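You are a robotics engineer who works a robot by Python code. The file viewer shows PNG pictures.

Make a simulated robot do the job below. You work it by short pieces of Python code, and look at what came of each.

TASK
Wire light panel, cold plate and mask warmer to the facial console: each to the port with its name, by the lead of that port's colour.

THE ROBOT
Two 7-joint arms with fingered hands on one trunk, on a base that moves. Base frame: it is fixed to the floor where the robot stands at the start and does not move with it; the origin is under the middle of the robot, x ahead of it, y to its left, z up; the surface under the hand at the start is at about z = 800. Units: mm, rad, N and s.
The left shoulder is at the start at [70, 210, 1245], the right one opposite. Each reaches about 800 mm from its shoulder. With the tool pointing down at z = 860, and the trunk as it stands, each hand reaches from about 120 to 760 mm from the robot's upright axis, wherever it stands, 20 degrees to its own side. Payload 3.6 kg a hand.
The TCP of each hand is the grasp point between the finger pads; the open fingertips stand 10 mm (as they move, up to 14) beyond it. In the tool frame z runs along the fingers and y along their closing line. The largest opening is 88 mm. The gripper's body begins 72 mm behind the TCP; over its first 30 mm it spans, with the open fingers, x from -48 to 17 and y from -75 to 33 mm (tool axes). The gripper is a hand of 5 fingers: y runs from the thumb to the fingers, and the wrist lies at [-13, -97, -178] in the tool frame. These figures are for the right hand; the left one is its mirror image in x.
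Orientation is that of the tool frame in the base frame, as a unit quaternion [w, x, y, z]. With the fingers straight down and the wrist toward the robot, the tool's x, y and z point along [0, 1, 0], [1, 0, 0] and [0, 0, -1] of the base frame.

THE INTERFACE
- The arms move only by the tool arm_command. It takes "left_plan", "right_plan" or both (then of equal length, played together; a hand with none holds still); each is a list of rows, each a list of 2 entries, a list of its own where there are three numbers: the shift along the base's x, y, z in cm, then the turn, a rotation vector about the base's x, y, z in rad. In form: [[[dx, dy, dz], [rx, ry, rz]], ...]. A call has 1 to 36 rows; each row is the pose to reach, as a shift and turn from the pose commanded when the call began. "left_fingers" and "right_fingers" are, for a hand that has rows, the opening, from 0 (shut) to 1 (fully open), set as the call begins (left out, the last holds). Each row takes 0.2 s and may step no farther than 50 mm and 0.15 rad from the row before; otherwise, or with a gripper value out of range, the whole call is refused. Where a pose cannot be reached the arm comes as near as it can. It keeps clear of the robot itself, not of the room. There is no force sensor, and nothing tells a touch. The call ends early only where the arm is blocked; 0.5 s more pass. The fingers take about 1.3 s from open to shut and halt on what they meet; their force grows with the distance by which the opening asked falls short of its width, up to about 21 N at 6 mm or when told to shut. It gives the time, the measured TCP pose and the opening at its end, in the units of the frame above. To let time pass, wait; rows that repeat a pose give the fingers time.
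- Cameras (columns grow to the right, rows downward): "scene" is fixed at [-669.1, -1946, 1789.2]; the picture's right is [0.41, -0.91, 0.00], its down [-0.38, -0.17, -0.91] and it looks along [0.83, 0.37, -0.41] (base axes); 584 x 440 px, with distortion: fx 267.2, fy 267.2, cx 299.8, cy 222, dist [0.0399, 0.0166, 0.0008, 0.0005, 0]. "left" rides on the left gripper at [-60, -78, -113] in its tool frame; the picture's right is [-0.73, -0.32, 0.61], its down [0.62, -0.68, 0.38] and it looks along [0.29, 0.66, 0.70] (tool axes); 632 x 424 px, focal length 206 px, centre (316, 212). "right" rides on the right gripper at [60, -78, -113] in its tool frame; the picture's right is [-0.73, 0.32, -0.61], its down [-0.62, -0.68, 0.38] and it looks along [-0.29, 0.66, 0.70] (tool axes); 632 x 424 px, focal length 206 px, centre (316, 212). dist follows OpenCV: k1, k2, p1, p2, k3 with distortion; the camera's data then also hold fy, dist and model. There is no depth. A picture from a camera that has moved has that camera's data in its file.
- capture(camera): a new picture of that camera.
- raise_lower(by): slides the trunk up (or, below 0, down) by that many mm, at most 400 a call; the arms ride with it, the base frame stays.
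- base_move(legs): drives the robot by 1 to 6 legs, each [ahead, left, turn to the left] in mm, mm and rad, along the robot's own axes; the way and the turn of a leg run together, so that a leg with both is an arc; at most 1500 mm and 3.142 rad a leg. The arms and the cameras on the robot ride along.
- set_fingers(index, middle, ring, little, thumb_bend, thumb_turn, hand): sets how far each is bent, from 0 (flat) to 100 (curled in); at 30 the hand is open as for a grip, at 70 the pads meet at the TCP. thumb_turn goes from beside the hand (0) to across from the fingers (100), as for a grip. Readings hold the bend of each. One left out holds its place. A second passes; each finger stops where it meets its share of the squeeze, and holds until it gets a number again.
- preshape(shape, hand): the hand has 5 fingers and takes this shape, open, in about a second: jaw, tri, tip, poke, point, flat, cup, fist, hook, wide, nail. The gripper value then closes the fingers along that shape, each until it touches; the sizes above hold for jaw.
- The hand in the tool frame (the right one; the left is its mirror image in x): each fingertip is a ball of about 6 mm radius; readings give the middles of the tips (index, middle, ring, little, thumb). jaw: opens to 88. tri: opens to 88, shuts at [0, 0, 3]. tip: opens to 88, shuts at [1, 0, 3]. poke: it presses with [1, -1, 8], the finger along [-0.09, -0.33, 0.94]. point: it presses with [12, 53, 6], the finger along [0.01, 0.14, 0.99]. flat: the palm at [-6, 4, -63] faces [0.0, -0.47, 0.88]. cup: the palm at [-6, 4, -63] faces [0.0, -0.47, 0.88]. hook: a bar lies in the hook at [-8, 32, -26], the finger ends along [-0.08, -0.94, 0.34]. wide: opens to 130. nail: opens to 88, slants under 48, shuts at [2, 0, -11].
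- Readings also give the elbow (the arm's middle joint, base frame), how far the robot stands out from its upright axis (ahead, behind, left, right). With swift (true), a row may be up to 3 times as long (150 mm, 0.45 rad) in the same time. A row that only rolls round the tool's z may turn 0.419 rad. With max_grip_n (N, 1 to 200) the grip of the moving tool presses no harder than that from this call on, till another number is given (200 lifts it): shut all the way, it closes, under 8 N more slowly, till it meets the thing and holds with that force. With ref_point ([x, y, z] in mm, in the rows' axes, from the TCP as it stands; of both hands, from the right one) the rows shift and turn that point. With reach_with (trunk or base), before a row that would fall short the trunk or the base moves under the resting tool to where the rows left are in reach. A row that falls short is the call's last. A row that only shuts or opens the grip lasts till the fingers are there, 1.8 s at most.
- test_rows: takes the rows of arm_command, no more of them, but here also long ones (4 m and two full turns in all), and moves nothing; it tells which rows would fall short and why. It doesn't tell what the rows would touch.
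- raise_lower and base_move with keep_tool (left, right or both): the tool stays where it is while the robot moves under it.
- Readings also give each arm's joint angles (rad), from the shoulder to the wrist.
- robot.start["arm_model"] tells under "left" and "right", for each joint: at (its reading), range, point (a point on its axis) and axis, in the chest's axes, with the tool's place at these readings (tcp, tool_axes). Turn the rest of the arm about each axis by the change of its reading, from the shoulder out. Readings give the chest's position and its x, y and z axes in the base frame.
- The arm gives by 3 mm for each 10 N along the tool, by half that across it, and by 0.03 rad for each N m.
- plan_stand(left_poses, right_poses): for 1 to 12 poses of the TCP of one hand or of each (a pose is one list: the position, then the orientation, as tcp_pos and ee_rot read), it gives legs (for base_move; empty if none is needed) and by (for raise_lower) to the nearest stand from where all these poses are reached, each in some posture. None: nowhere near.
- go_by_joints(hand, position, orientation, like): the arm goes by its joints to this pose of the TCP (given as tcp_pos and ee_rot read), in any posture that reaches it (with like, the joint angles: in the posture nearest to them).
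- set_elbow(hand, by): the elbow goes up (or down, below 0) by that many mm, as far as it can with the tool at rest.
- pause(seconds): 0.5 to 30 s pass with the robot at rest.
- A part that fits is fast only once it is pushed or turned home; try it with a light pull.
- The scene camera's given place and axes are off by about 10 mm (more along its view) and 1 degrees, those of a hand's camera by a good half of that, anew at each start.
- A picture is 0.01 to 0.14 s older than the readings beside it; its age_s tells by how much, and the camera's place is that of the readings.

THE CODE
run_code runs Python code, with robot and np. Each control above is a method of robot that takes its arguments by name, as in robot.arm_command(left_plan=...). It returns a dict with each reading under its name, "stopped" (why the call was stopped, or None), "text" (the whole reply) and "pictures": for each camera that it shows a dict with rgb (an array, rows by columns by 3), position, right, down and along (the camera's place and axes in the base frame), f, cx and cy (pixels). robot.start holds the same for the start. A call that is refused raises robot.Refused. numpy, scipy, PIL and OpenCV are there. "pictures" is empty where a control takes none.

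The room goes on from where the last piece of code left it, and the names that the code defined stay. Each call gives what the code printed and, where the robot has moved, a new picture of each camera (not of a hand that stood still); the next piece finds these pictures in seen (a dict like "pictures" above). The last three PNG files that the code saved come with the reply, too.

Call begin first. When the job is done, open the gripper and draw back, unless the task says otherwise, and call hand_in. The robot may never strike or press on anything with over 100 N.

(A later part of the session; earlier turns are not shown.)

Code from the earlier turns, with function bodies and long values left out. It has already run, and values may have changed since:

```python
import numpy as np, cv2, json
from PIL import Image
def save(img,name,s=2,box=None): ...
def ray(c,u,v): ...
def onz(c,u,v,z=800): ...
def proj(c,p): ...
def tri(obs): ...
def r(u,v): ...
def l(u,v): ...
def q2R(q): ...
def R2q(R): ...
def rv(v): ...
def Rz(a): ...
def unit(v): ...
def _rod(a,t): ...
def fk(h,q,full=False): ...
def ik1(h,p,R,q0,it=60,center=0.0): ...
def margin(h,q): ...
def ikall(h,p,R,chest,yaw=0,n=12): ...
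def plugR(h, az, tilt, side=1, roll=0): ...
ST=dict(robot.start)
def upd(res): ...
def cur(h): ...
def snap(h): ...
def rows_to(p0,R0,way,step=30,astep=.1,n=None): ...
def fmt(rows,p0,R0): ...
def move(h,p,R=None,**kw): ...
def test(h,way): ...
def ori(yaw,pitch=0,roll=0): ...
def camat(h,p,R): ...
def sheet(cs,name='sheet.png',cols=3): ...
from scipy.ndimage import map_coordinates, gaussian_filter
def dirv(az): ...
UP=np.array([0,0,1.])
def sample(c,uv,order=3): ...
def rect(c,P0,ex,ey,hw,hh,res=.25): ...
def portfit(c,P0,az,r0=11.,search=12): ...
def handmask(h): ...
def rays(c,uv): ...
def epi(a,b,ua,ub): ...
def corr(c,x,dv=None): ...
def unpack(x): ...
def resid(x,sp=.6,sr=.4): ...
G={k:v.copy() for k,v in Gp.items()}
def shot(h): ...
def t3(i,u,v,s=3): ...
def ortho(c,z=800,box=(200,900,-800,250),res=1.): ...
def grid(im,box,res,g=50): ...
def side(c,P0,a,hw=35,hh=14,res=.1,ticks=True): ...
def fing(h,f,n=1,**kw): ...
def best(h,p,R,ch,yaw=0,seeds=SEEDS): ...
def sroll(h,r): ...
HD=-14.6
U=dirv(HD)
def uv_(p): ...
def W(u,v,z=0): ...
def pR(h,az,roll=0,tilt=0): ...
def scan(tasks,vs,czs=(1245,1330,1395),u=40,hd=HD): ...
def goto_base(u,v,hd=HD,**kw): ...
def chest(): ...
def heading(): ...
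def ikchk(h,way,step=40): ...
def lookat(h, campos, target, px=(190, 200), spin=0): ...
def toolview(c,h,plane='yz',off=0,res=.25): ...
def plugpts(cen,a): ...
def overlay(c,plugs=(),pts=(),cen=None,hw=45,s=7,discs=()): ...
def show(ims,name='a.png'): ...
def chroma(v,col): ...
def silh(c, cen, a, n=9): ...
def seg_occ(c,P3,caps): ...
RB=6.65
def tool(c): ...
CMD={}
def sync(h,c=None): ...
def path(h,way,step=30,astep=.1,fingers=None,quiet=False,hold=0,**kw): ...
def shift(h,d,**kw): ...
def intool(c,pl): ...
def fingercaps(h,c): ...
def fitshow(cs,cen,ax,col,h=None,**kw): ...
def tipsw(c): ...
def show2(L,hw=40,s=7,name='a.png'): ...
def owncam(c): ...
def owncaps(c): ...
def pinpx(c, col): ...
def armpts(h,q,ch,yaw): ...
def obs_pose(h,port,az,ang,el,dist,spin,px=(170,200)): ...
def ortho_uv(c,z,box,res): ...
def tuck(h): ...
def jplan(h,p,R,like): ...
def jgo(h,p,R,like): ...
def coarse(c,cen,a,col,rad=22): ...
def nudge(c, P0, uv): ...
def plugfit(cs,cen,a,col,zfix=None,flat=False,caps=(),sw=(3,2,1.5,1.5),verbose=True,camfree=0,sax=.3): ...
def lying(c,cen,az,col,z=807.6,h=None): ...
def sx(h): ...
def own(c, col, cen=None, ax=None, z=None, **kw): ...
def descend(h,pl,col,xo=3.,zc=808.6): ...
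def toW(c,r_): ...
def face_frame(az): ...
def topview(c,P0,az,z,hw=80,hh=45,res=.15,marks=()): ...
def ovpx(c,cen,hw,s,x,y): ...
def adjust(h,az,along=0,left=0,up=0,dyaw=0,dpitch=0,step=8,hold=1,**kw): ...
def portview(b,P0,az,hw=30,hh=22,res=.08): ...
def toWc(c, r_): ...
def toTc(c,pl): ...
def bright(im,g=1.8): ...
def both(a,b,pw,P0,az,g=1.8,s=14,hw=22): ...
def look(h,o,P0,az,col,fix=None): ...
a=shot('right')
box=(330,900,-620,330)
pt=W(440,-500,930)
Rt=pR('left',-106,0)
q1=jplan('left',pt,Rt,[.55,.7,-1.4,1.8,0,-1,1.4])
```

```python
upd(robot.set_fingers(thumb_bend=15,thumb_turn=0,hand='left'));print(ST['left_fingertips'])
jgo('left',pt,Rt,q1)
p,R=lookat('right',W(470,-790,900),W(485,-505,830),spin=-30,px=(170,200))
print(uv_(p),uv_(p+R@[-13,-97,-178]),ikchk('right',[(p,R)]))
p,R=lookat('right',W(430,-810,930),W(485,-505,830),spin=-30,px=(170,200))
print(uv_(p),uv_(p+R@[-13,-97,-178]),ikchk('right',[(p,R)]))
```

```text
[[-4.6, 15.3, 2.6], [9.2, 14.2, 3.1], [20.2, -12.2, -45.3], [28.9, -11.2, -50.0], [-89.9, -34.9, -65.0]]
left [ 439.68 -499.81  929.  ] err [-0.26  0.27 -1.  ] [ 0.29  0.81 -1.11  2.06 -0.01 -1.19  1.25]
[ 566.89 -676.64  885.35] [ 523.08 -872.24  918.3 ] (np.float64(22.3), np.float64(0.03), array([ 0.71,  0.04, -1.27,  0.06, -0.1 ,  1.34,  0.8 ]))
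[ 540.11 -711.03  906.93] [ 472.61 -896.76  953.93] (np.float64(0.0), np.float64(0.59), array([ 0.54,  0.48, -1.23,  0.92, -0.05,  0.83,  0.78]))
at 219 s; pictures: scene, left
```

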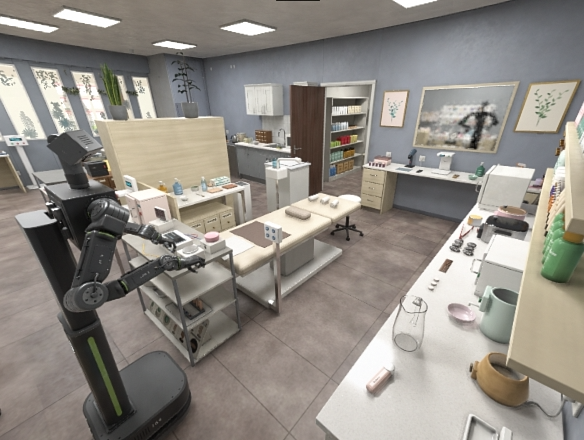

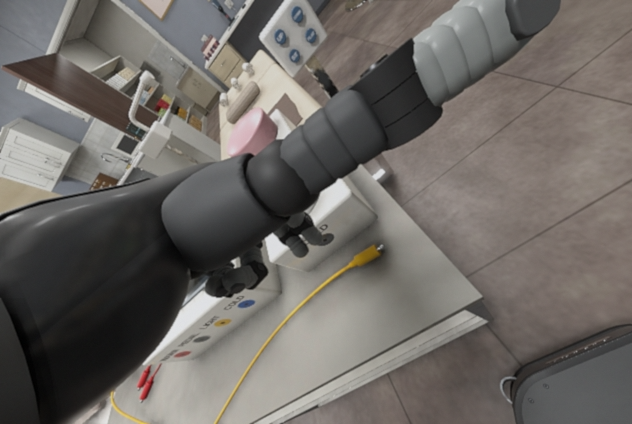

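```python
move('right',p,R,step=45,astep=.14,hold=1)
a=shot('left');b=shot('right');sync('left',a)
p1=lying(a,W(480,-505,807),-107,'y',h='left');p2=lying(b,W(480,-505,807),-107,'y');print(uv_(p1[0]),uv_(p2[0]))
Rh=pR('left',-105.5,-25);ft=np.array([2.3,14.8,2.8])
tgt=p1[0]+U*16.0
move('left',tgt+UP*30-Rh@ft,Rh,step=20,hold=1)
a=shot('left');b=shot('right')
show([overlay(b,[p2],pts=tipsw(a),cen=tgt+UP*25,hw=55,s=7),overlay(a,[p1],pts=tipsw(a),cen=tgt+UP*25,hw=55,s=7)])
```

```text
right at [ 343.2 -822.9  904.8] err [-0.24  1.31 -2.13] ang 0.11 w 24.7 q [ 0.53  0.49 -1.22  0.94 -0.05  0.81  0.77]
plug [ 336.79 -604.54  807.6 ] az -111.5 el 0.0 n 24 rms 0.33 bias -0.16 
plug [ 339.28 -603.36  807.6 ] az -111.7 el 0.0 n 24 rms 0.20 bias -0.09 
[ 478.3  -500.13  807.6 ] [ 480.41 -498.35  807.6 ]
left at [ 337.9 -608.9  835.9] err [ 0.31 -2.01  2.02] ang 0.25 w 109.6 q [ 0.13  0.58 -1.13  1.52 -0.92 -0.83  1.82]
at 224 s; pictures: scene, right, left, a.png
```

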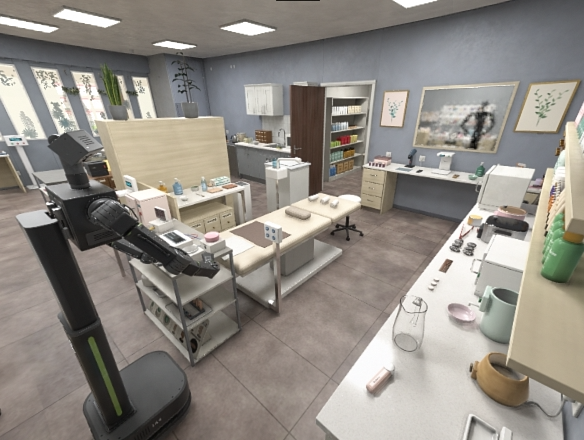

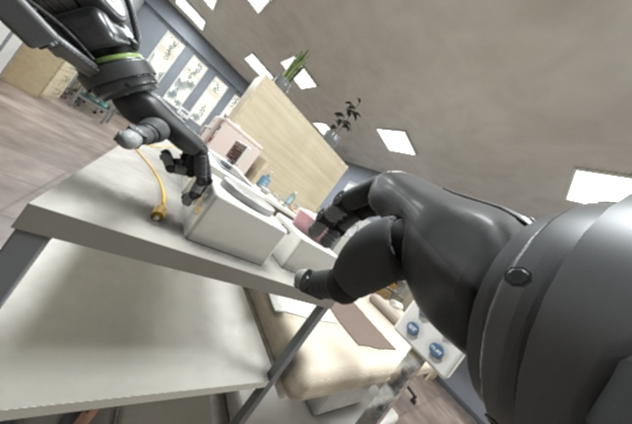

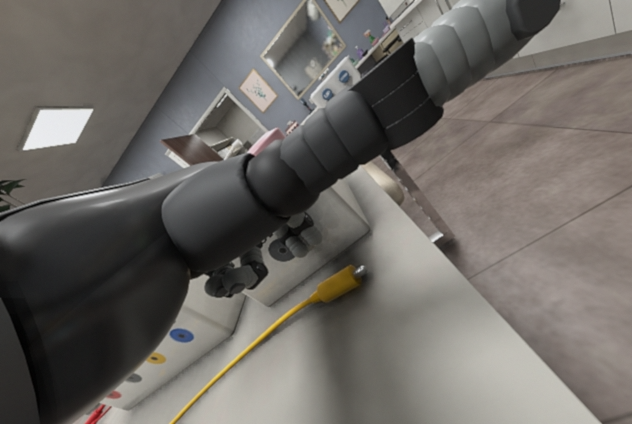

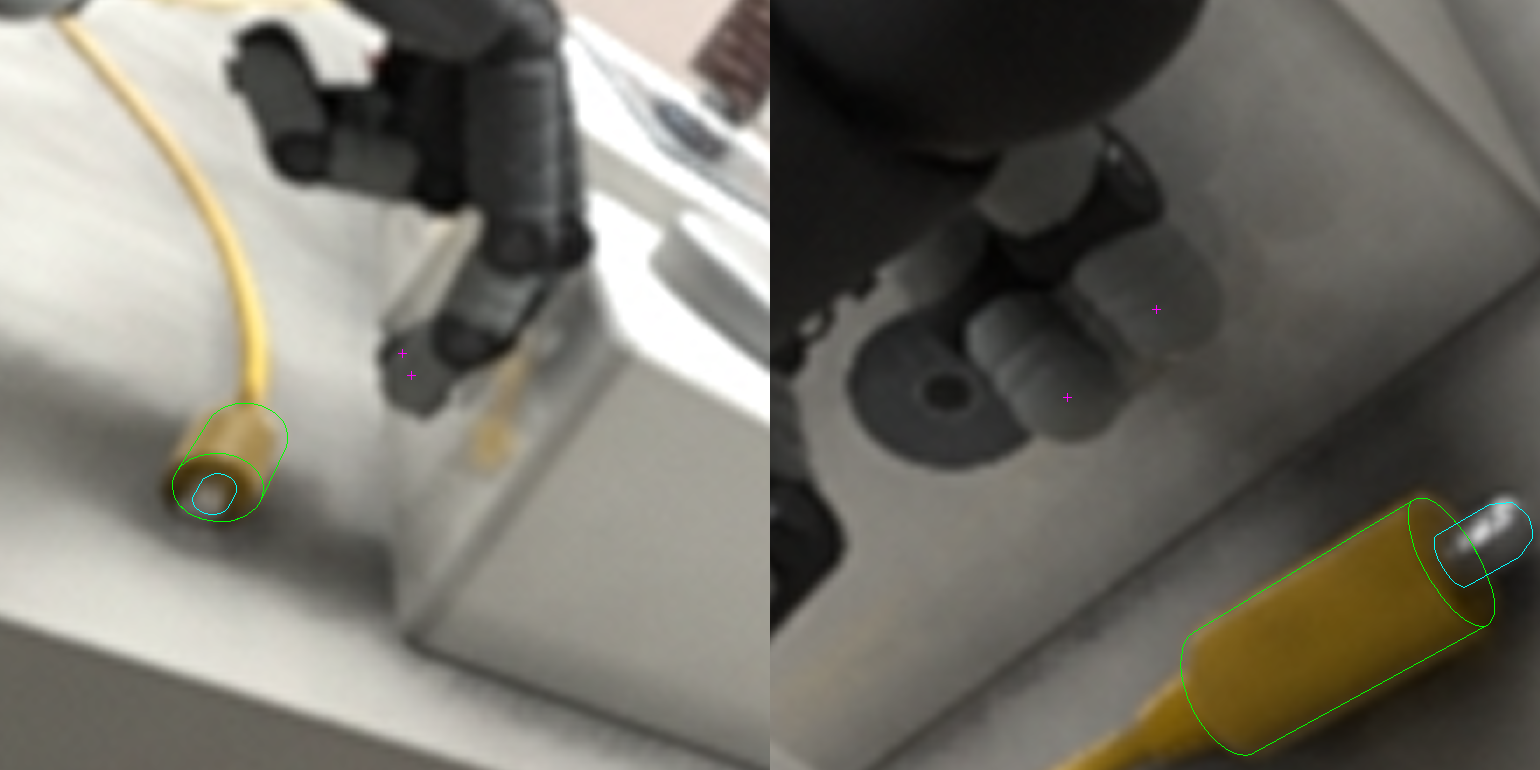

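```python
p,R=CMD['left']
path('left',[(p-UP*29.5-U*1,R)],step=8,hold=1)
b1=shot('right')
path('left',[(p-UP*29.5-U*34,R)],step=5,hold=1)
b2=shot('right')
path('left',[(p-UP*28-U*28,R),(p+UP*20-U*28,R)],step=12,hold=1)
a=shot('left');b3=shot('right')
show([overlay(b,[],cen=tgt+UP*15-U*15,hw=50,s=5) for b in (b1,b2,b3)])
p1=lying(a,p1[0]-U*30,-105,'y',h='left');print(uv_(p1[0]))
```

```text
left at [ 337.1 -608.3  805.8] err [ 0.47 -1.66  1.42] ang 0.27 w 109.6 q [ 0.14  0.52 -1.13  1.37 -1.02 -0.79  1.93]
left at [ 304.8 -599.7  804.5] err [ 0.11 -1.38  0.12] ang 0.23 w 109.7 q [ 0.07  0.55 -1.13  1.43 -1.07 -0.83  1.95]
left at [ 311.8 -600.5  854.2] err [ 1.3  -0.67  0.32] ang 0.47 w 109.7 q [ 0.07  0.64 -1.12  1.66 -0.92 -0.9   1.78]
plug [ 310.89 -594.1   807.6 ] az -120.4 el 0.0 n 24 rms 0.30 bias 0.13 
[ 450.61 -496.55  807.6 ]
at 228 s; pictures: scene, left, a.png
```

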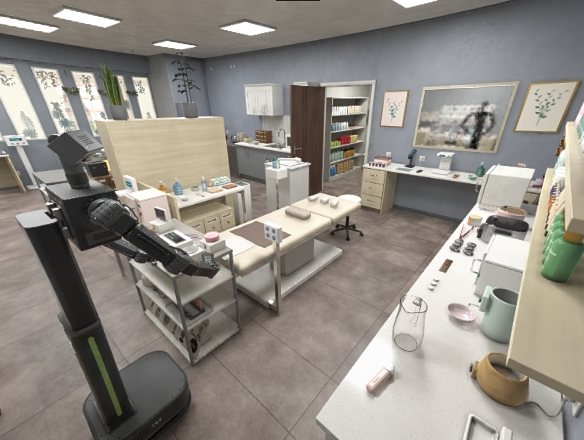

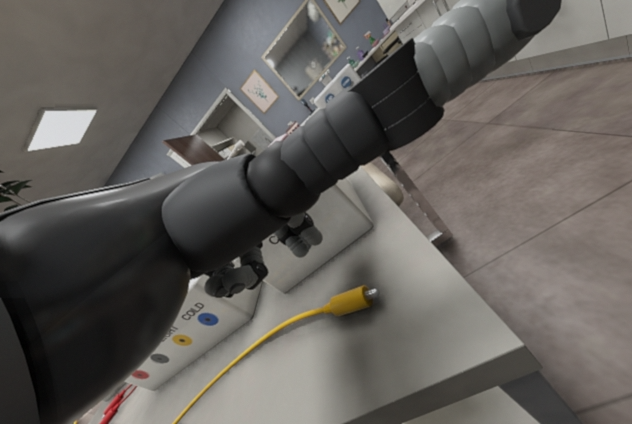

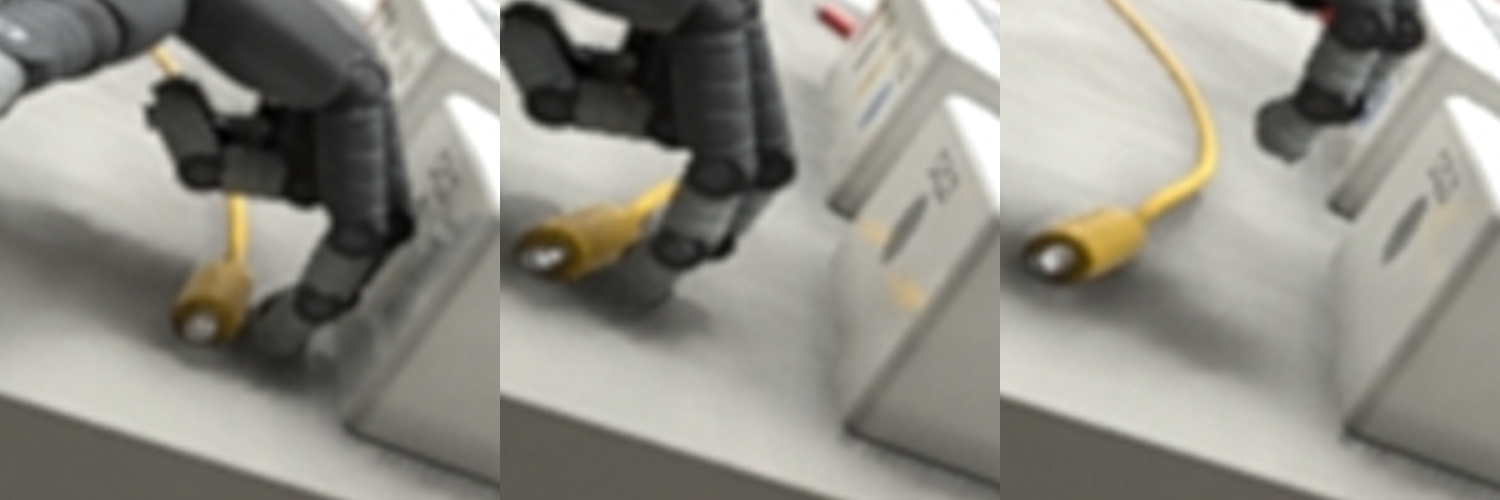

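```python
move('left',p1[0]+UP*70,pR('left',-120,0),step=20,astep=.12,quiet=True)
upd(robot.preshape(shape='tri',hand='left'));fing('left',.28)
a=shot('left');sync('left',a);p1=lying(a,p1[0],-120,'y',h='left')
a,r1=descend('left',p1,'y')
b=shot('right')
show([overlay(owncam(a),[r1]),overlay(b,[p1])])
for ang,el,dist,spin in ((45,22,260,-30),(45,25,260,-50),(55,22,260,-40)):
    p,R=obs_pose('right',G['cL'],-16.5,ang,el,dist,spin)
    print(ang,el,dist,spin,uv_(p),uv_(p+R@[-13,-97,-178]),ikchk('right',[(p,R)]))
```

```text
plug [ 310.58 -592.45  807.6 ] az -120.3 el 0.0 n 22 rms 0.21 bias 0.18 
plug [ 310.69 -591.8   807.6 ] az -119.3 el -0.0 n 18 rms 0.23 bias 0.20 
  hover [-2.32  1.94 11.93] [-1.    0.02  0.  ]
left at [ 313.4 -592.3  810.1] err [-1.14 -1.8  -0.04] ang 0.46 w 24.1 q [ 0.34  0.7  -1.26  1.57 -0.08 -0.67  1.19]
  own [-1.79 -2.5   1.5 ] yaw -0.4 pitch 0.0 w 24.1
45 22 260 -30 [ 486.   -414.39  907.29] [ 323.75 -520.38  968.15] (np.float64(0.0), np.float64(0.06), array([ 0.18, -0.34, -0.95,  0.76,  1.1 ,  0.54, -0.94]))
45 25 260 -50 [ 490.97 -395.7   941.18] [ 332.89 -507.62 1002.4 ] (np.float64(0.0), np.float64(0.06), array([ 0.18, -0.34, -0.94,  0.9 ,  1.22,  0.41, -1.45]))
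55 22 260 -40 [ 513.39 -410.34  921.71] [ 373.25 -546.44  977.4 ] (np.float64(0.0), np.float64(0.05), array([ 0.21, -0.35, -0.71,  0.78,  0.21,  0.29, -0.41]))
at 236 s; pictures: scene, left, a.png
```

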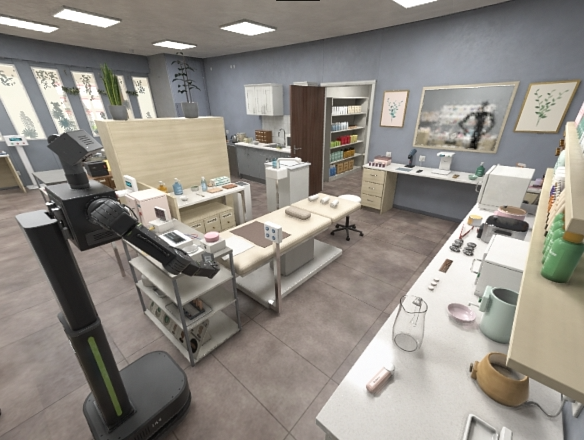

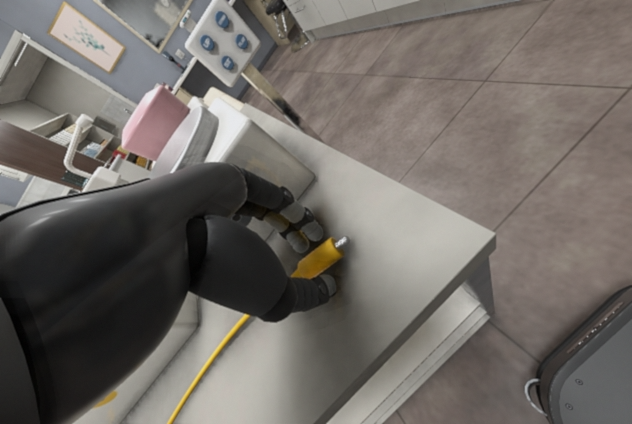

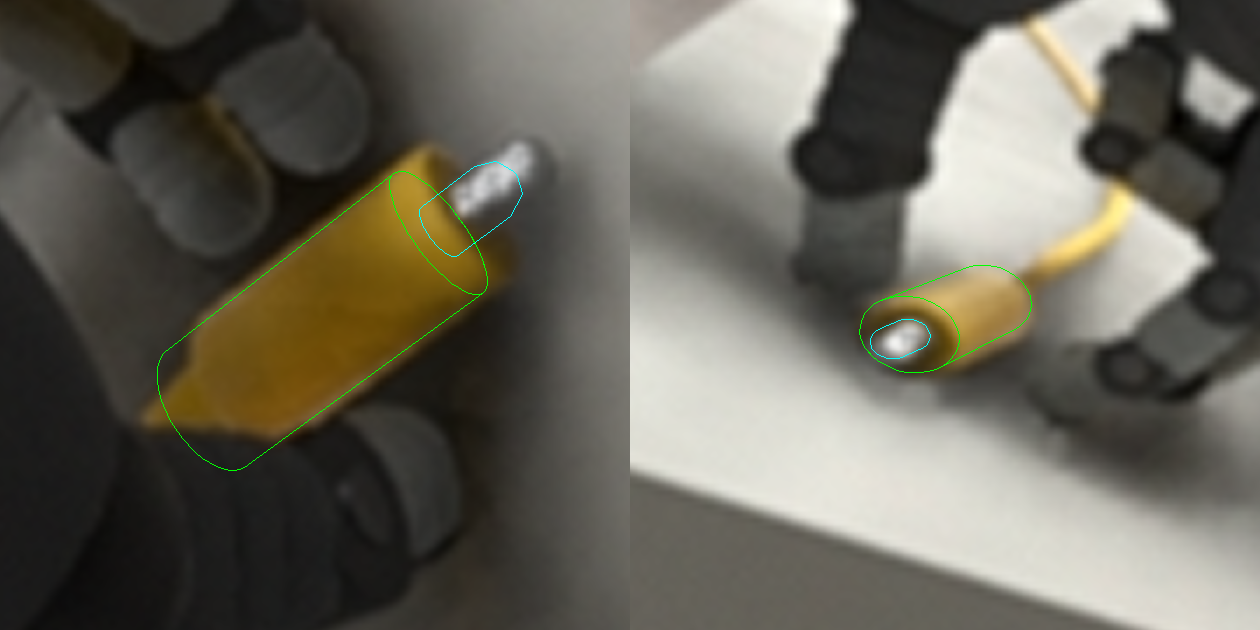

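```python
def axial(cs,cen,a,col,caps=(),rng_=7):
    a=unit(a);offs=np.arange(-rng_,rng_+.01,.25);sc=np.zeros(len(offs))
    for c in cs:
        for end in (1,-1):
            P0=cen+a*15*end;v=c['position']-P0;facing=(v@a)*end>0;v=unit(v-a*(v@a));w=np.cross(a,v)
            ts=np.radians([-72,-62,-52,-42,42,52,62,72]);E=np.outer(np.cos(ts),v)*(-1 if facing else 1)+np.outer(np.sin(ts),w)
            P3=P0+E*RB*.97;ok=~seg_occ(c,P3,caps)
            if not ok.any(): continue
            Q=P3[ok][None]+offs[:,None,None]*a
            f=lambda dd:np.clip(chroma(sample(c,proj(c,Q+a*end*dd),1),col),0,60)
            sc+=(f(-1.1)-f(1.1)).sum(1)
    return offs[gaussian_filter(sc,1).argmax()]
_pf=plugfit
def plugfit(cs,cen,a,col,sw=(3,2,1.5,1.5),verbose=True,**kw):
    cen,a=_pf(cs,cen,a,col,sw=sw[:2],verbose=False,**kw)
    cen=cen+a*axial(cs,cen,a,col,kw.get('caps',()))
    return _pf(cs,cen,a,col,sw=(2,1.5,1.5),verbose=verbose,**kw)
r1=own(a,'y',z=1.5,flat=True)
def recentre(h,r1,xo=3.3):
    R=CMD[h][1];e=R@np.array([r1[0][0]-xo*sx(h),r1[0][1]+1.0,0]);e[2]=0
    p=CMD[h][0];path(h,[(p+UP*2,R),(p+e+UP*2,R),(p+e,R)],hold=1,quiet=True)
recentre('left',r1)
a=shot('left');r1=own(a,'y',z=1.5,flat=True)
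show([overlay(owncam(a),[r1])])
```

```text
own [-4.86 -2.47  1.5 ] yaw -0.1 pitch -0.0 w 24.1
  own [-3.23 -0.95  1.5 ] yaw -0.2 pitch 0.0 w 25.6
at 237 s; pictures: scene, a.png
```

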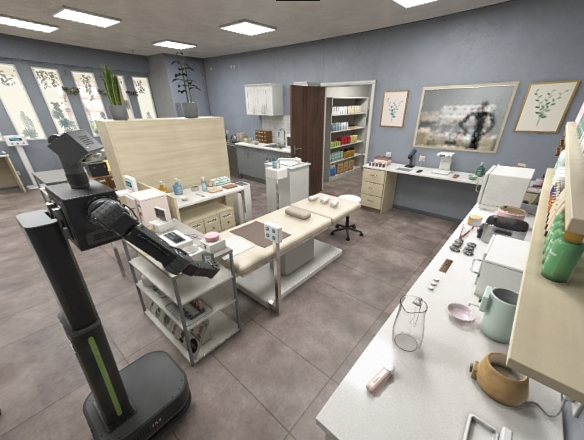

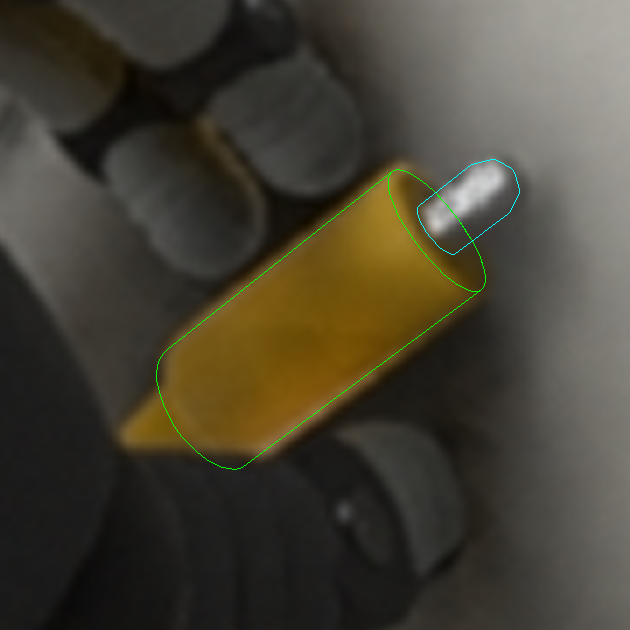

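```python
pR_,RR_=obs_pose('right',G['cL'],-16.5,45,22,270,-35)
move('right',W(430,-760,960),RR_,step=40,astep=.14)
fing('left',0,n=2,max_grip_n=10)
a0=shot('left');r0=own(a0,'y',z=1.5)
shift('left',[0,0,33]-U*5,step=8,hold=1)
a1=shot('left');r1=own(a1,'y',z=1.5)
show([overlay(owncam(a0),[r0],s=6),overlay(owncam(a1),[r1],s=6)])
```

```text
right at [ 226.1 -845.1  960.2] err [ 1.56 -1.25  0.2 ] ang 0.37 w 24.7 q [-0.43  0.49 -0.39  1.9   0.09  0.13  0.13]
  own [-3.63 -3.83  1.78] yaw -7.1 pitch 8.2 w 6.8
left at [ 306.2 -589.5  841.7] err [-1.46  0.39 -1.44] ang 0.37 w 6.9 q [ 0.34  0.77 -1.25  1.72 -0.04 -0.76  1.16]
  own [-4.01 -1.9   1.5 ] yaw -6.6 pitch 9.0 w 6.9
at 242 s; pictures: scene, right, left, a.png
```

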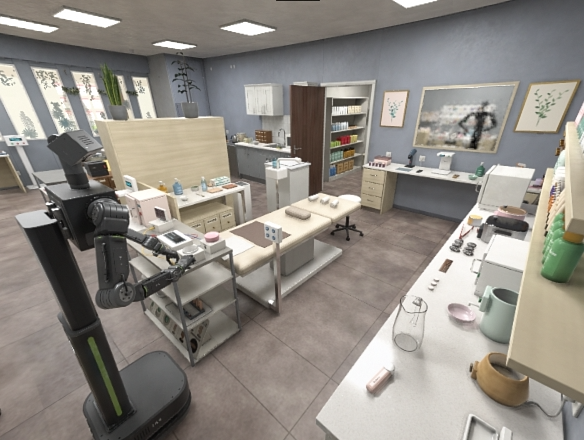

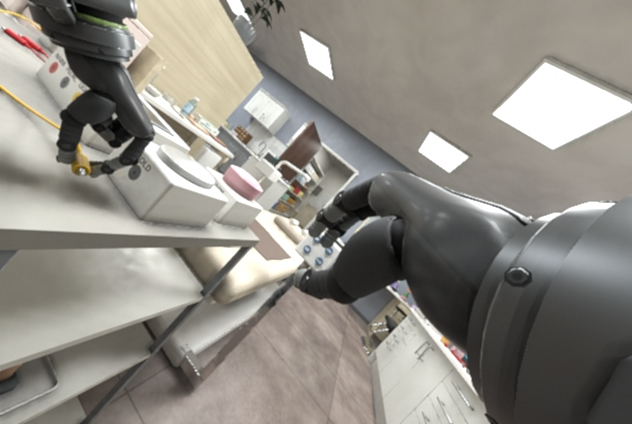

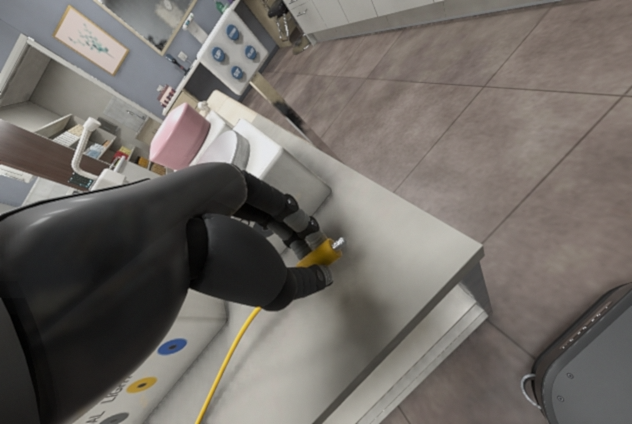

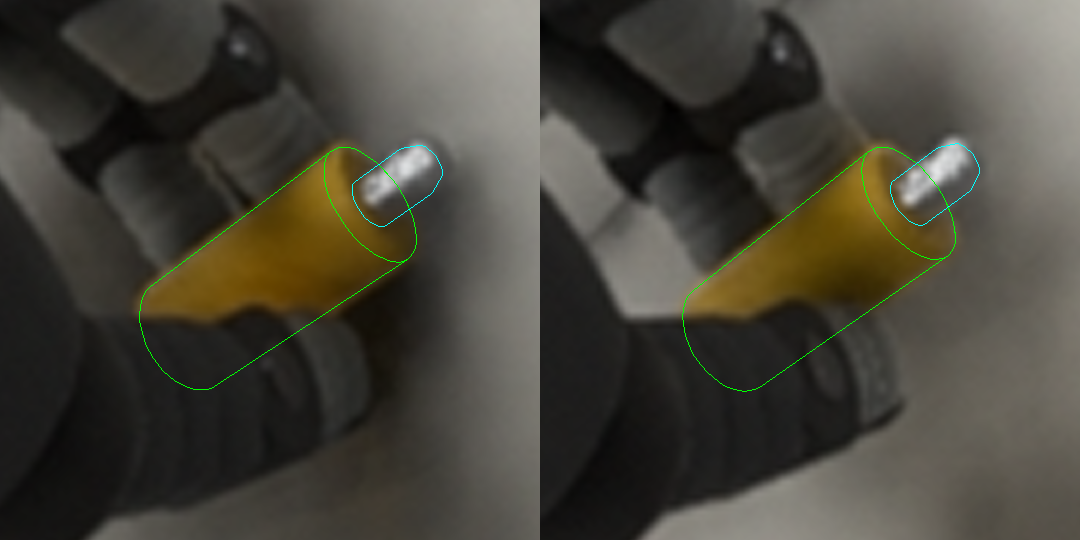

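```python
move('left',W(447,-480,842),pR('left',-75,5),step=20,astep=.12)
goto_base(50,-515);CMD.clear()
PL=G['cL'];az=-16.5;d,l_=face_frame(az)
way=[(PL-d*55+l_*2,pR('left',az,15))];print(ikchk('left',way));test('left',way)
a=shot('left');r1=own(a,'y',z=1.5);show([overlay(owncam(a),[r1],s=6)])
```

```text
left at [ 311.6 -576.4  840.7] err [ 0.03  0.78 -1.3 ] ang 0.4 w 6.9 q [ 0.23  0.58 -1.05  1.68 -0.07 -1.29  1.62]
base [  47.87 -516.62] -15.4 out [439.0, 267.0, 435.0, 418.0]
(np.float64(0.0), np.float64(0.03), array([ 0.06, -0.26,  0.32,  1.51, -0.64, -1.38,  1.31]))
every row is in reach
left fingertips at the last pose, as now bent (base frame): [[389.0, -361.0, 837.0], [376.0, -357.0, 837.0], [363.0, -351.0, 897.0], [353.0, -348.0, 901.0], [377.0, -378.0, 843.0]]
  own [-3.86 -1.77  1.56] yaw -5.9 pitch 8.0 w 6.9
at 246 s; pictures: scene, right, left, a.png
```

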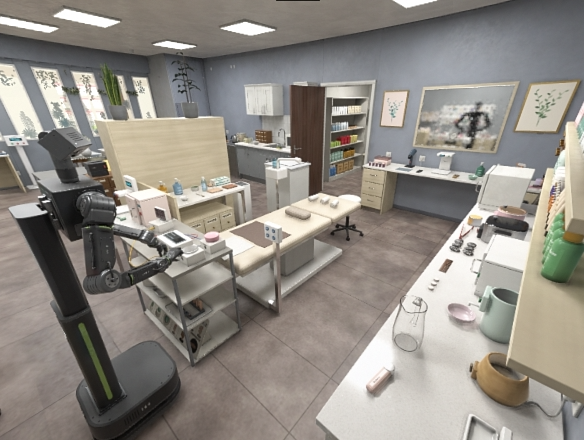

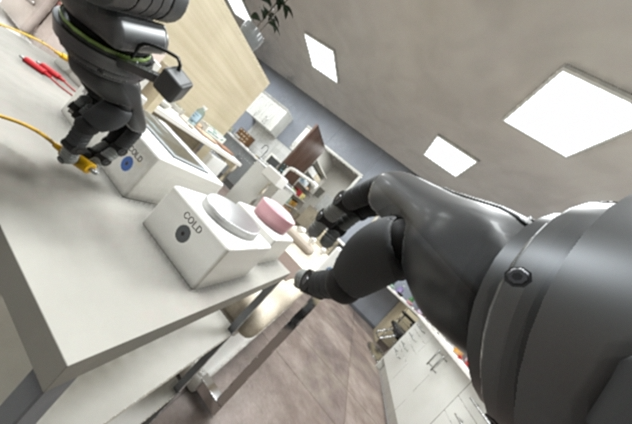

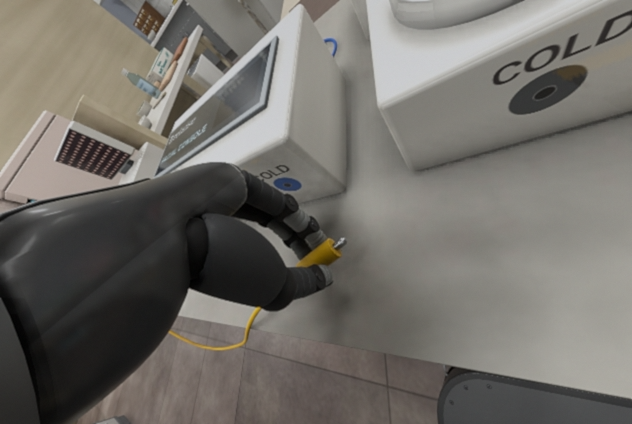

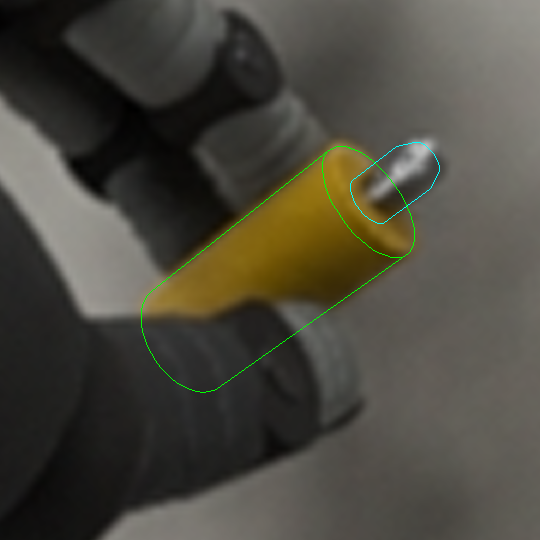

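```python
upd(robot.set_elbow(hand='left',by=130));print(np.array(ST['left_joint angles']),ST['left_elbow'])
print(ikchk('left',way))
path('left',way,step=20,astep=.11,hold=1)
print(ikchk('right',[(pR_,RR_)]),uv_(pR_))
move('right',pR_,RR_,step=40,astep=.14,hold=1)
a=shot('left');b=shot('right');r1=own(a,'y',z=1.5)
f=portfit(b,PL,az,search=8);print(f['P']-PL,f['r'],f['rms']);bb=nudge(b,PL,f['uv'])
pj=plugfit([a,bb],*toWc(a,r1),'y',caps=fingercaps('left',a));tip=pj[0]+pj[1]*25
rh=toTc(a,pj);print('tip',(tip-PL)@d,(tip-PL)@l_,(tip-PL)[2],rh)
both(a,bb,pj,PL,az,g=1.0,hw=30,s=10)
Image.fromarray(topview(a,PL,az,882,hw=100)).save('b.png')
```

```text
[ 1.17  0.45 -2.38  1.68  0.39 -1.15  2.53] [316.6, -282.7, 1258.9]
(np.float64(0.0), np.float64(0.05), array([ 0.69,  0.74, -1.48,  1.51,  0.66, -1.37,  2.56]))
left at [ 381.2 -365.1  840.6] err [ 0.04  0.92 -0.7 ] ang 0.18 w 6.4 q [ 1.02  0.7  -1.98  1.5   0.87 -1.18  2.75]
(np.float64(0.0), np.float64(0.27), array([-0.18, -0.13, -0.53,  1.37,  0.  ,  0.14, -0.22])) [ 480.31 -417.57  918.32]
right at [ 354.5 -525.4  920.5] err [-5.05 -0.24  2.18] ang 0.37 w 24.7 q [-0.2  -0.12 -0.53  1.4   0.04  0.14 -0.27]
  own [-4.23 -2.78  1.52] yaw -6.2 pitch 6.2 w 6.2
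[-0.35 -1.2  -0.37] 11.746339850045052 0.11890318878614074
plug [ 384.6  -366.84  838.53] az -21.5 el 8.8 n 27 rms 0.29 bias -0.16 
tip -26.86063303684064 0.03975186906513077 1.07458412699782 (array([-4.03, -2.3 ,  2.28]), array([-0.98, -0.12, -0.13]))
at 253 s; pictures: scene, right, left, a.png, b.png
```

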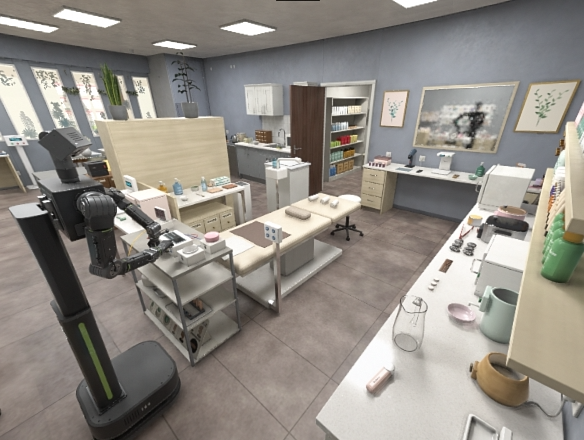

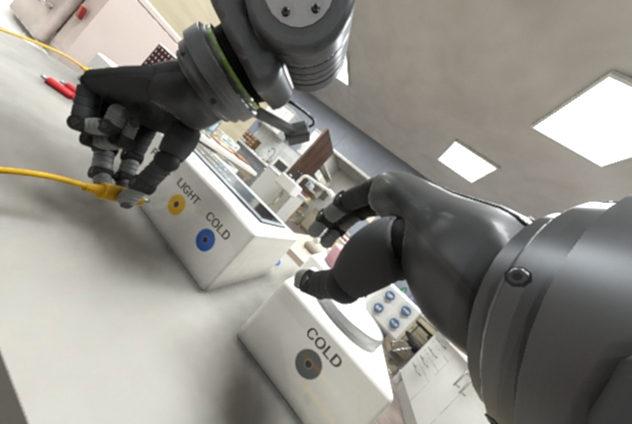

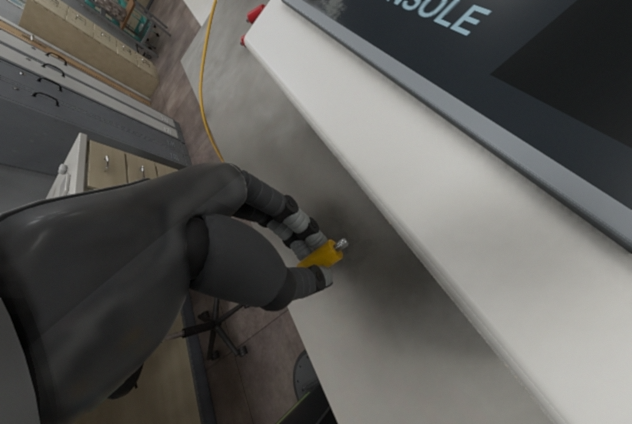

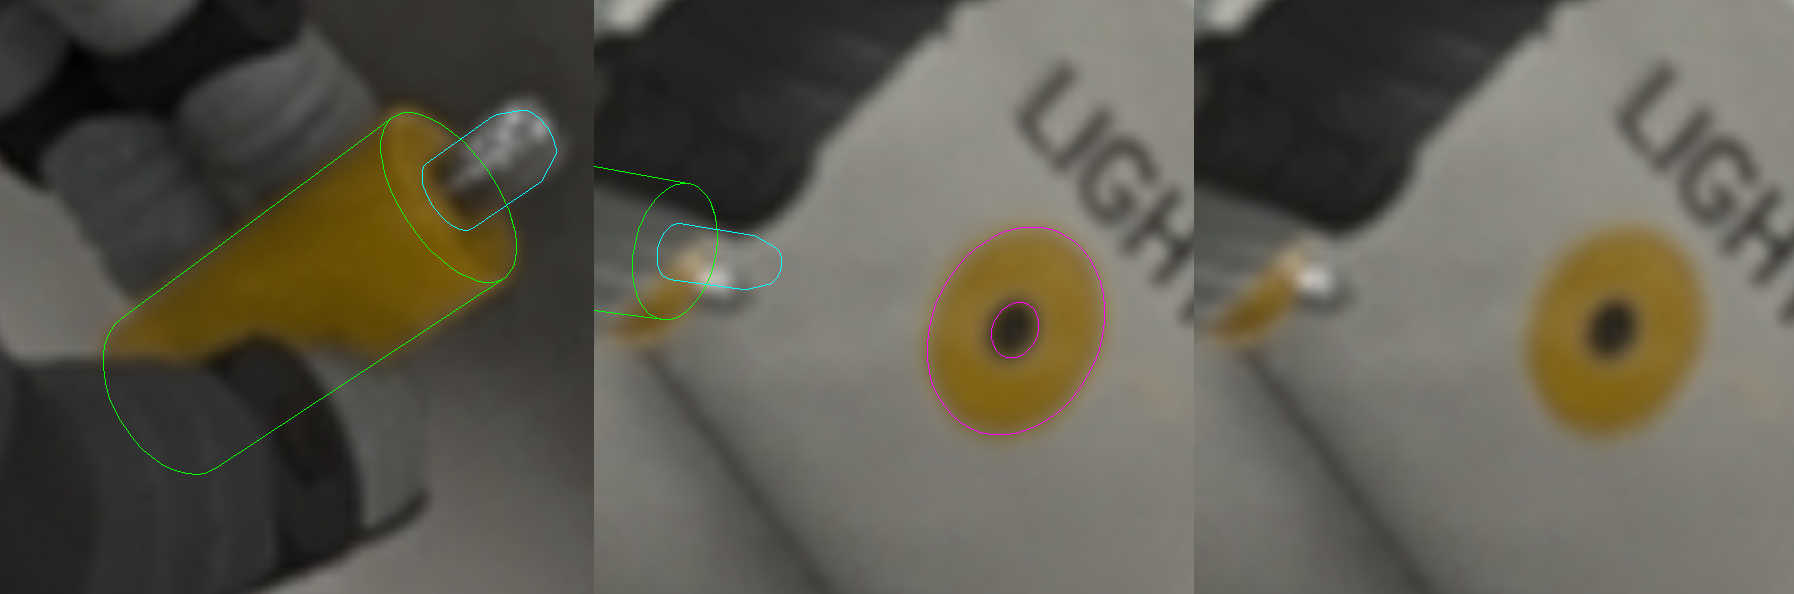

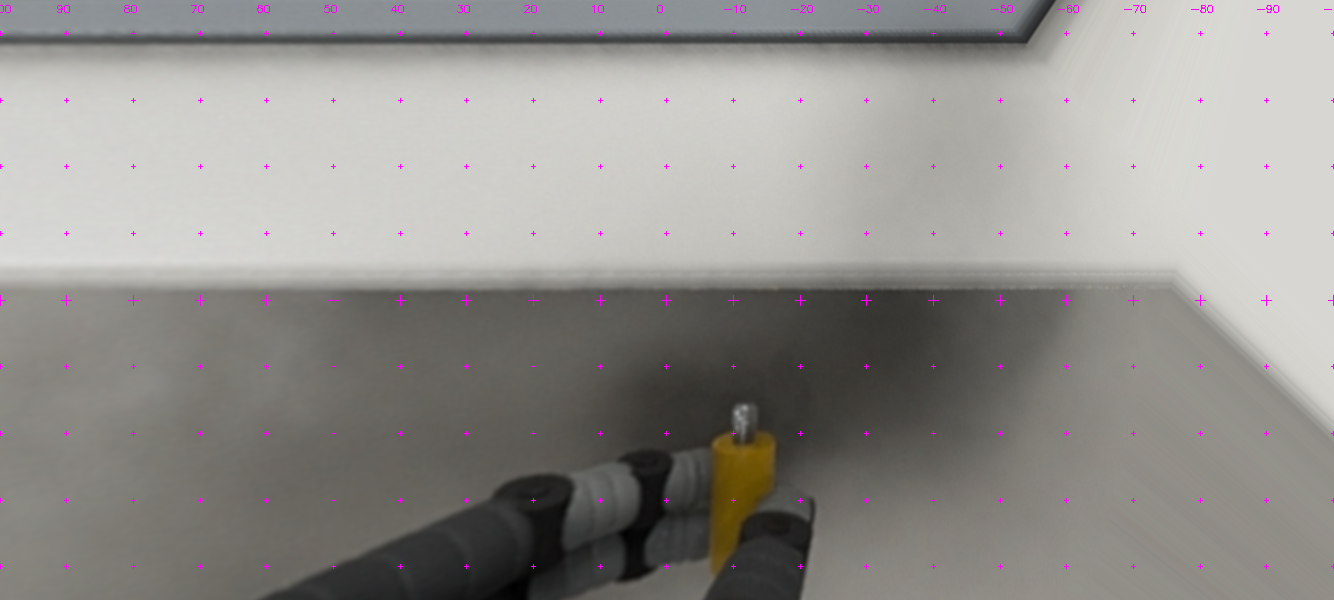

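```python
a_=dict(a);a_['position']=a['position']-d*1.7
ua=ovpx(a,pj[0],33,9,517,137);ub=ovpx(bb,PL-d*14,30,10,134,288)
T,res_=tri([(a_,*ua),(bb,*ub)]);print('ball',(T-PL)@d,(T-PL)@l_,(T-PL)[2],res_)
pj=plugfit([a_,bb],T-d*22.3,d,'y',caps=fingercaps('left',a),sax=.08);tip=pj[0]+pj[1]*25
print('tip',(tip-PL)@d,(tip-PL)@l_,(tip-PL)[2],toTc(a_,pj))
show([overlay(a_,[pj],pts=[T],s=9,hw=35),overlay(dict(bb,rgb=bright(bb['rgb'],1.4)),[pj],pts=[T],cen=PL-d*40,discs=[(PL,az)],hw=45,s=7)])
```

```text
ball -31.560501354516973 0.5893271024193275 -1.9466118196505704 [array([2. , 0.6]), array([-0.9, -1.2])]
plug [ 382.27 -365.83  837.34] az -20.1 el 5.6 n 24 rms 0.20 bias 0.05 
tip -29.154508436994046 0.9465470413528083 -1.537842687386501 (array([-3.22, -1.7 ,  3.35]), array([-0.99, -0.09, -0.08]))
at 253 s; pictures: a.png
```

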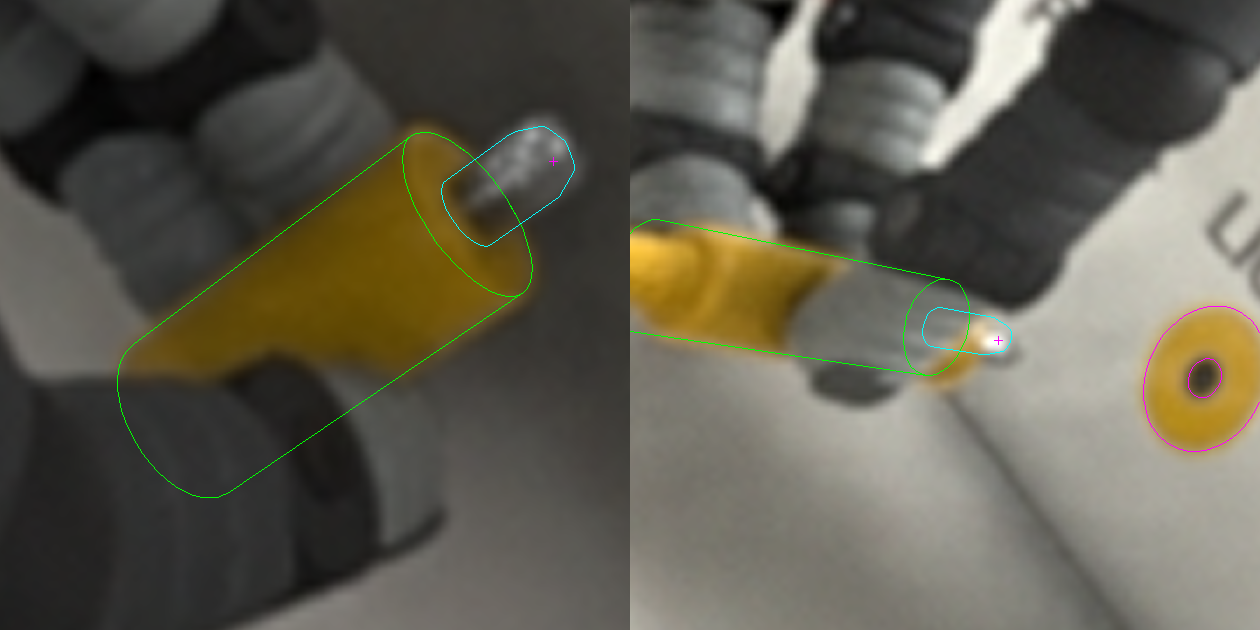

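```python
print('cam',(a['position']-PL)@d,(a['position']-PL)@l_,a['position'][2],'tcp',(a['tp']-PL)@d,(a['tp']-PL)@l_,a['tp'][2])
im=topview(a,PL-d*40,az,840,hw=30,hh=30,res=.1)
def onplane(c,uv,P0,n):
    o,dd=ray(c,*uv);return o+dd*((P0-o)@n)/(dd@n)
for gap in (27,28,29,30,31):
    Q=onplane(bb,ub,PL-d*gap,d);print(gap,(Q-PL)@l_,(Q-PL)[2])
show([im,portview(dict(bb,rgb=bright(bb['rgb'],1.4)),PL-d*29,az,hw=30,hh=30,res=.1)])
```

```text
cam 7.0681716388365485 -34.88800353113801 958.7477096986295 tcp -54.91472411771705 3.606641154422585 840.4
27 4.032582873970274 -5.1378765571519125
28 2.886878463420705 -4.44155420394668
29 1.741174052871296 -3.745231850741561
30 0.5954696423217447 -3.0489094975363287
31 -0.5502347682278234 -2.352587144331096
  sight: per mm gap the tip shows right -1.13, down 0.67
at 253 s; pictures: a.png
```

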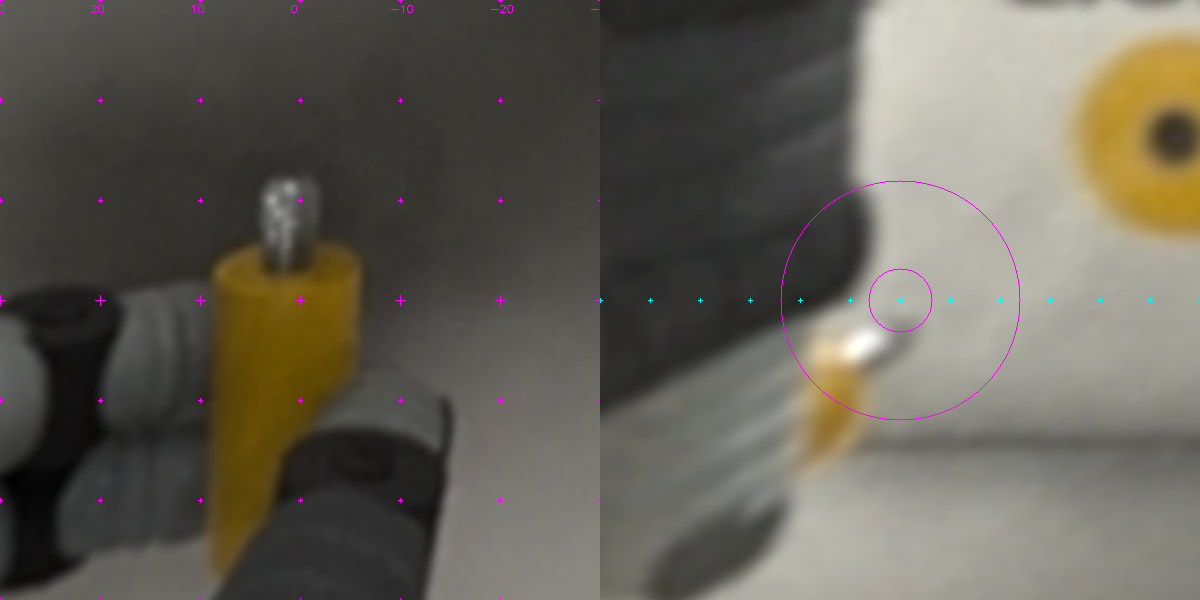

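```python
rh=toTc(a_,pj)
adjust('left',az,along=24.5,left=1,up=2.2,dyaw=2.5,dpitch=-3.5)
a=shot('left');b=shot('right');r1=own(a,'y',z=2.5)
f=portfit(b,PL,az,search=6);print(f['P']-PL,f['r'],f['rms']);bb=nudge(b,PL,f['uv'])
def pair(a,bb,P0,az,ztop,gap=0,g=1.4):
    print('cam',(a['position']-P0)@dirv(az),a['position'][2])
    i1=topview(a,P0-dirv(az)*15,az,P0[2],hw=22,hh=30,res=.1);i2=topview(a,P0,az,ztop,hw=10,hh=30,res=.1)
    show([i1,i2,portview(dict(bb,rgb=bright(bb['rgb'],g)),P0-dirv(az)*gap,az,hw=30,hh=30,res=.1)])
pair(a,bb,PL,az,882)
```

```text
left at [ 403.3 -371.9  844.8] err [-1.35  1.3  -0.41] ang 0.36 w 6.2 q [ 1.03  0.64 -1.93  1.37  1.01 -1.21  2.63]
  own [ 4.52 -1.93  2.77] yaw 0.4 pitch -3.3 w 6.2
[-0.59 -2.   -0.54] 11.24962660390745 1.629869381113418
cam 41.38115446176115 958.6591832272611
  sight: per mm gap the tip shows right -0.96, down 0.57
at 254 s; pictures: scene, left, a.png
```

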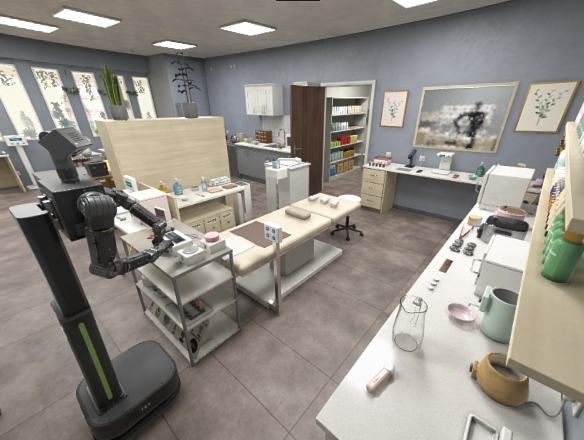

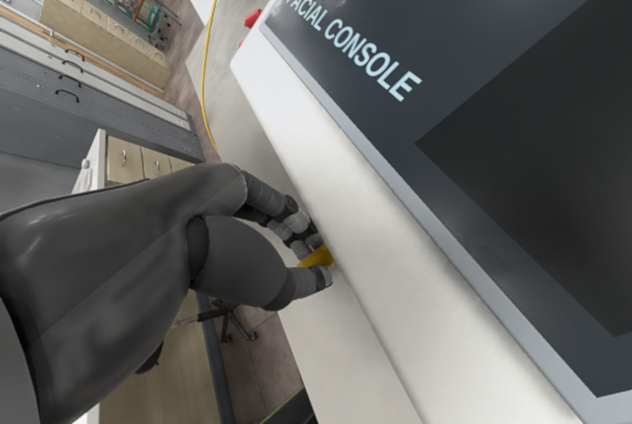

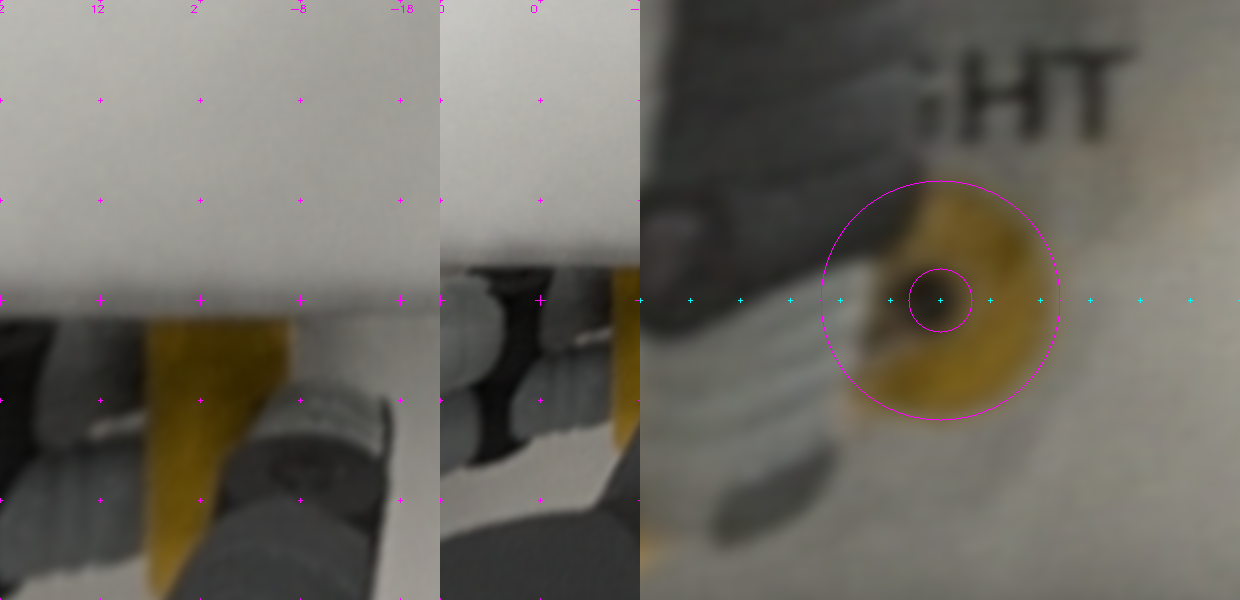

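```python
bb=dict(bb);bb['position']=bb['position']-l_*.8
adjust('left',az,along=7,step=2)
a=shot('left');b=shot('right');print(np.array(a['tips'])[[0,1,4]].ravel())
def rect3(a,b,bb,P0,az,ztop,g=1.4):
    i1=topview(a,P0-dirv(az)*15,az,P0[2],hw=22,hh=30,res=.1)
    i3=overlay(dict(bb,rgb=bright(b['rgb'],g)),[(P0-dirv(az)*15,dirv(az))],cen=P0-dirv(az)*16,discs=[(P0,az)],hw=25,s=12)
    i4=overlay(owncam(a),[rh],hw=30,s=10)
    print('cam',(a['position']-P0)@dirv(az),a['position'][2]);return np.hstack([i1,i3,i4])
Image.fromarray(rect3(a,b,bb,PL,az,882)).save('a.png')
```

```text
left at [ 409.8 -373.5  844. ] err [-1.56  1.69 -1.21] ang 0.36 w 6.2 q [ 1.03  0.63 -1.92  1.34  1.02 -1.21  2.61]
[ -6.9   7.9   2.5   7.5   9.    3.4  -0.5 -12.4   2.9]
cam 46.55525127947025 957.9537888632767
at 255 s; pictures: scene, left, a.png
```

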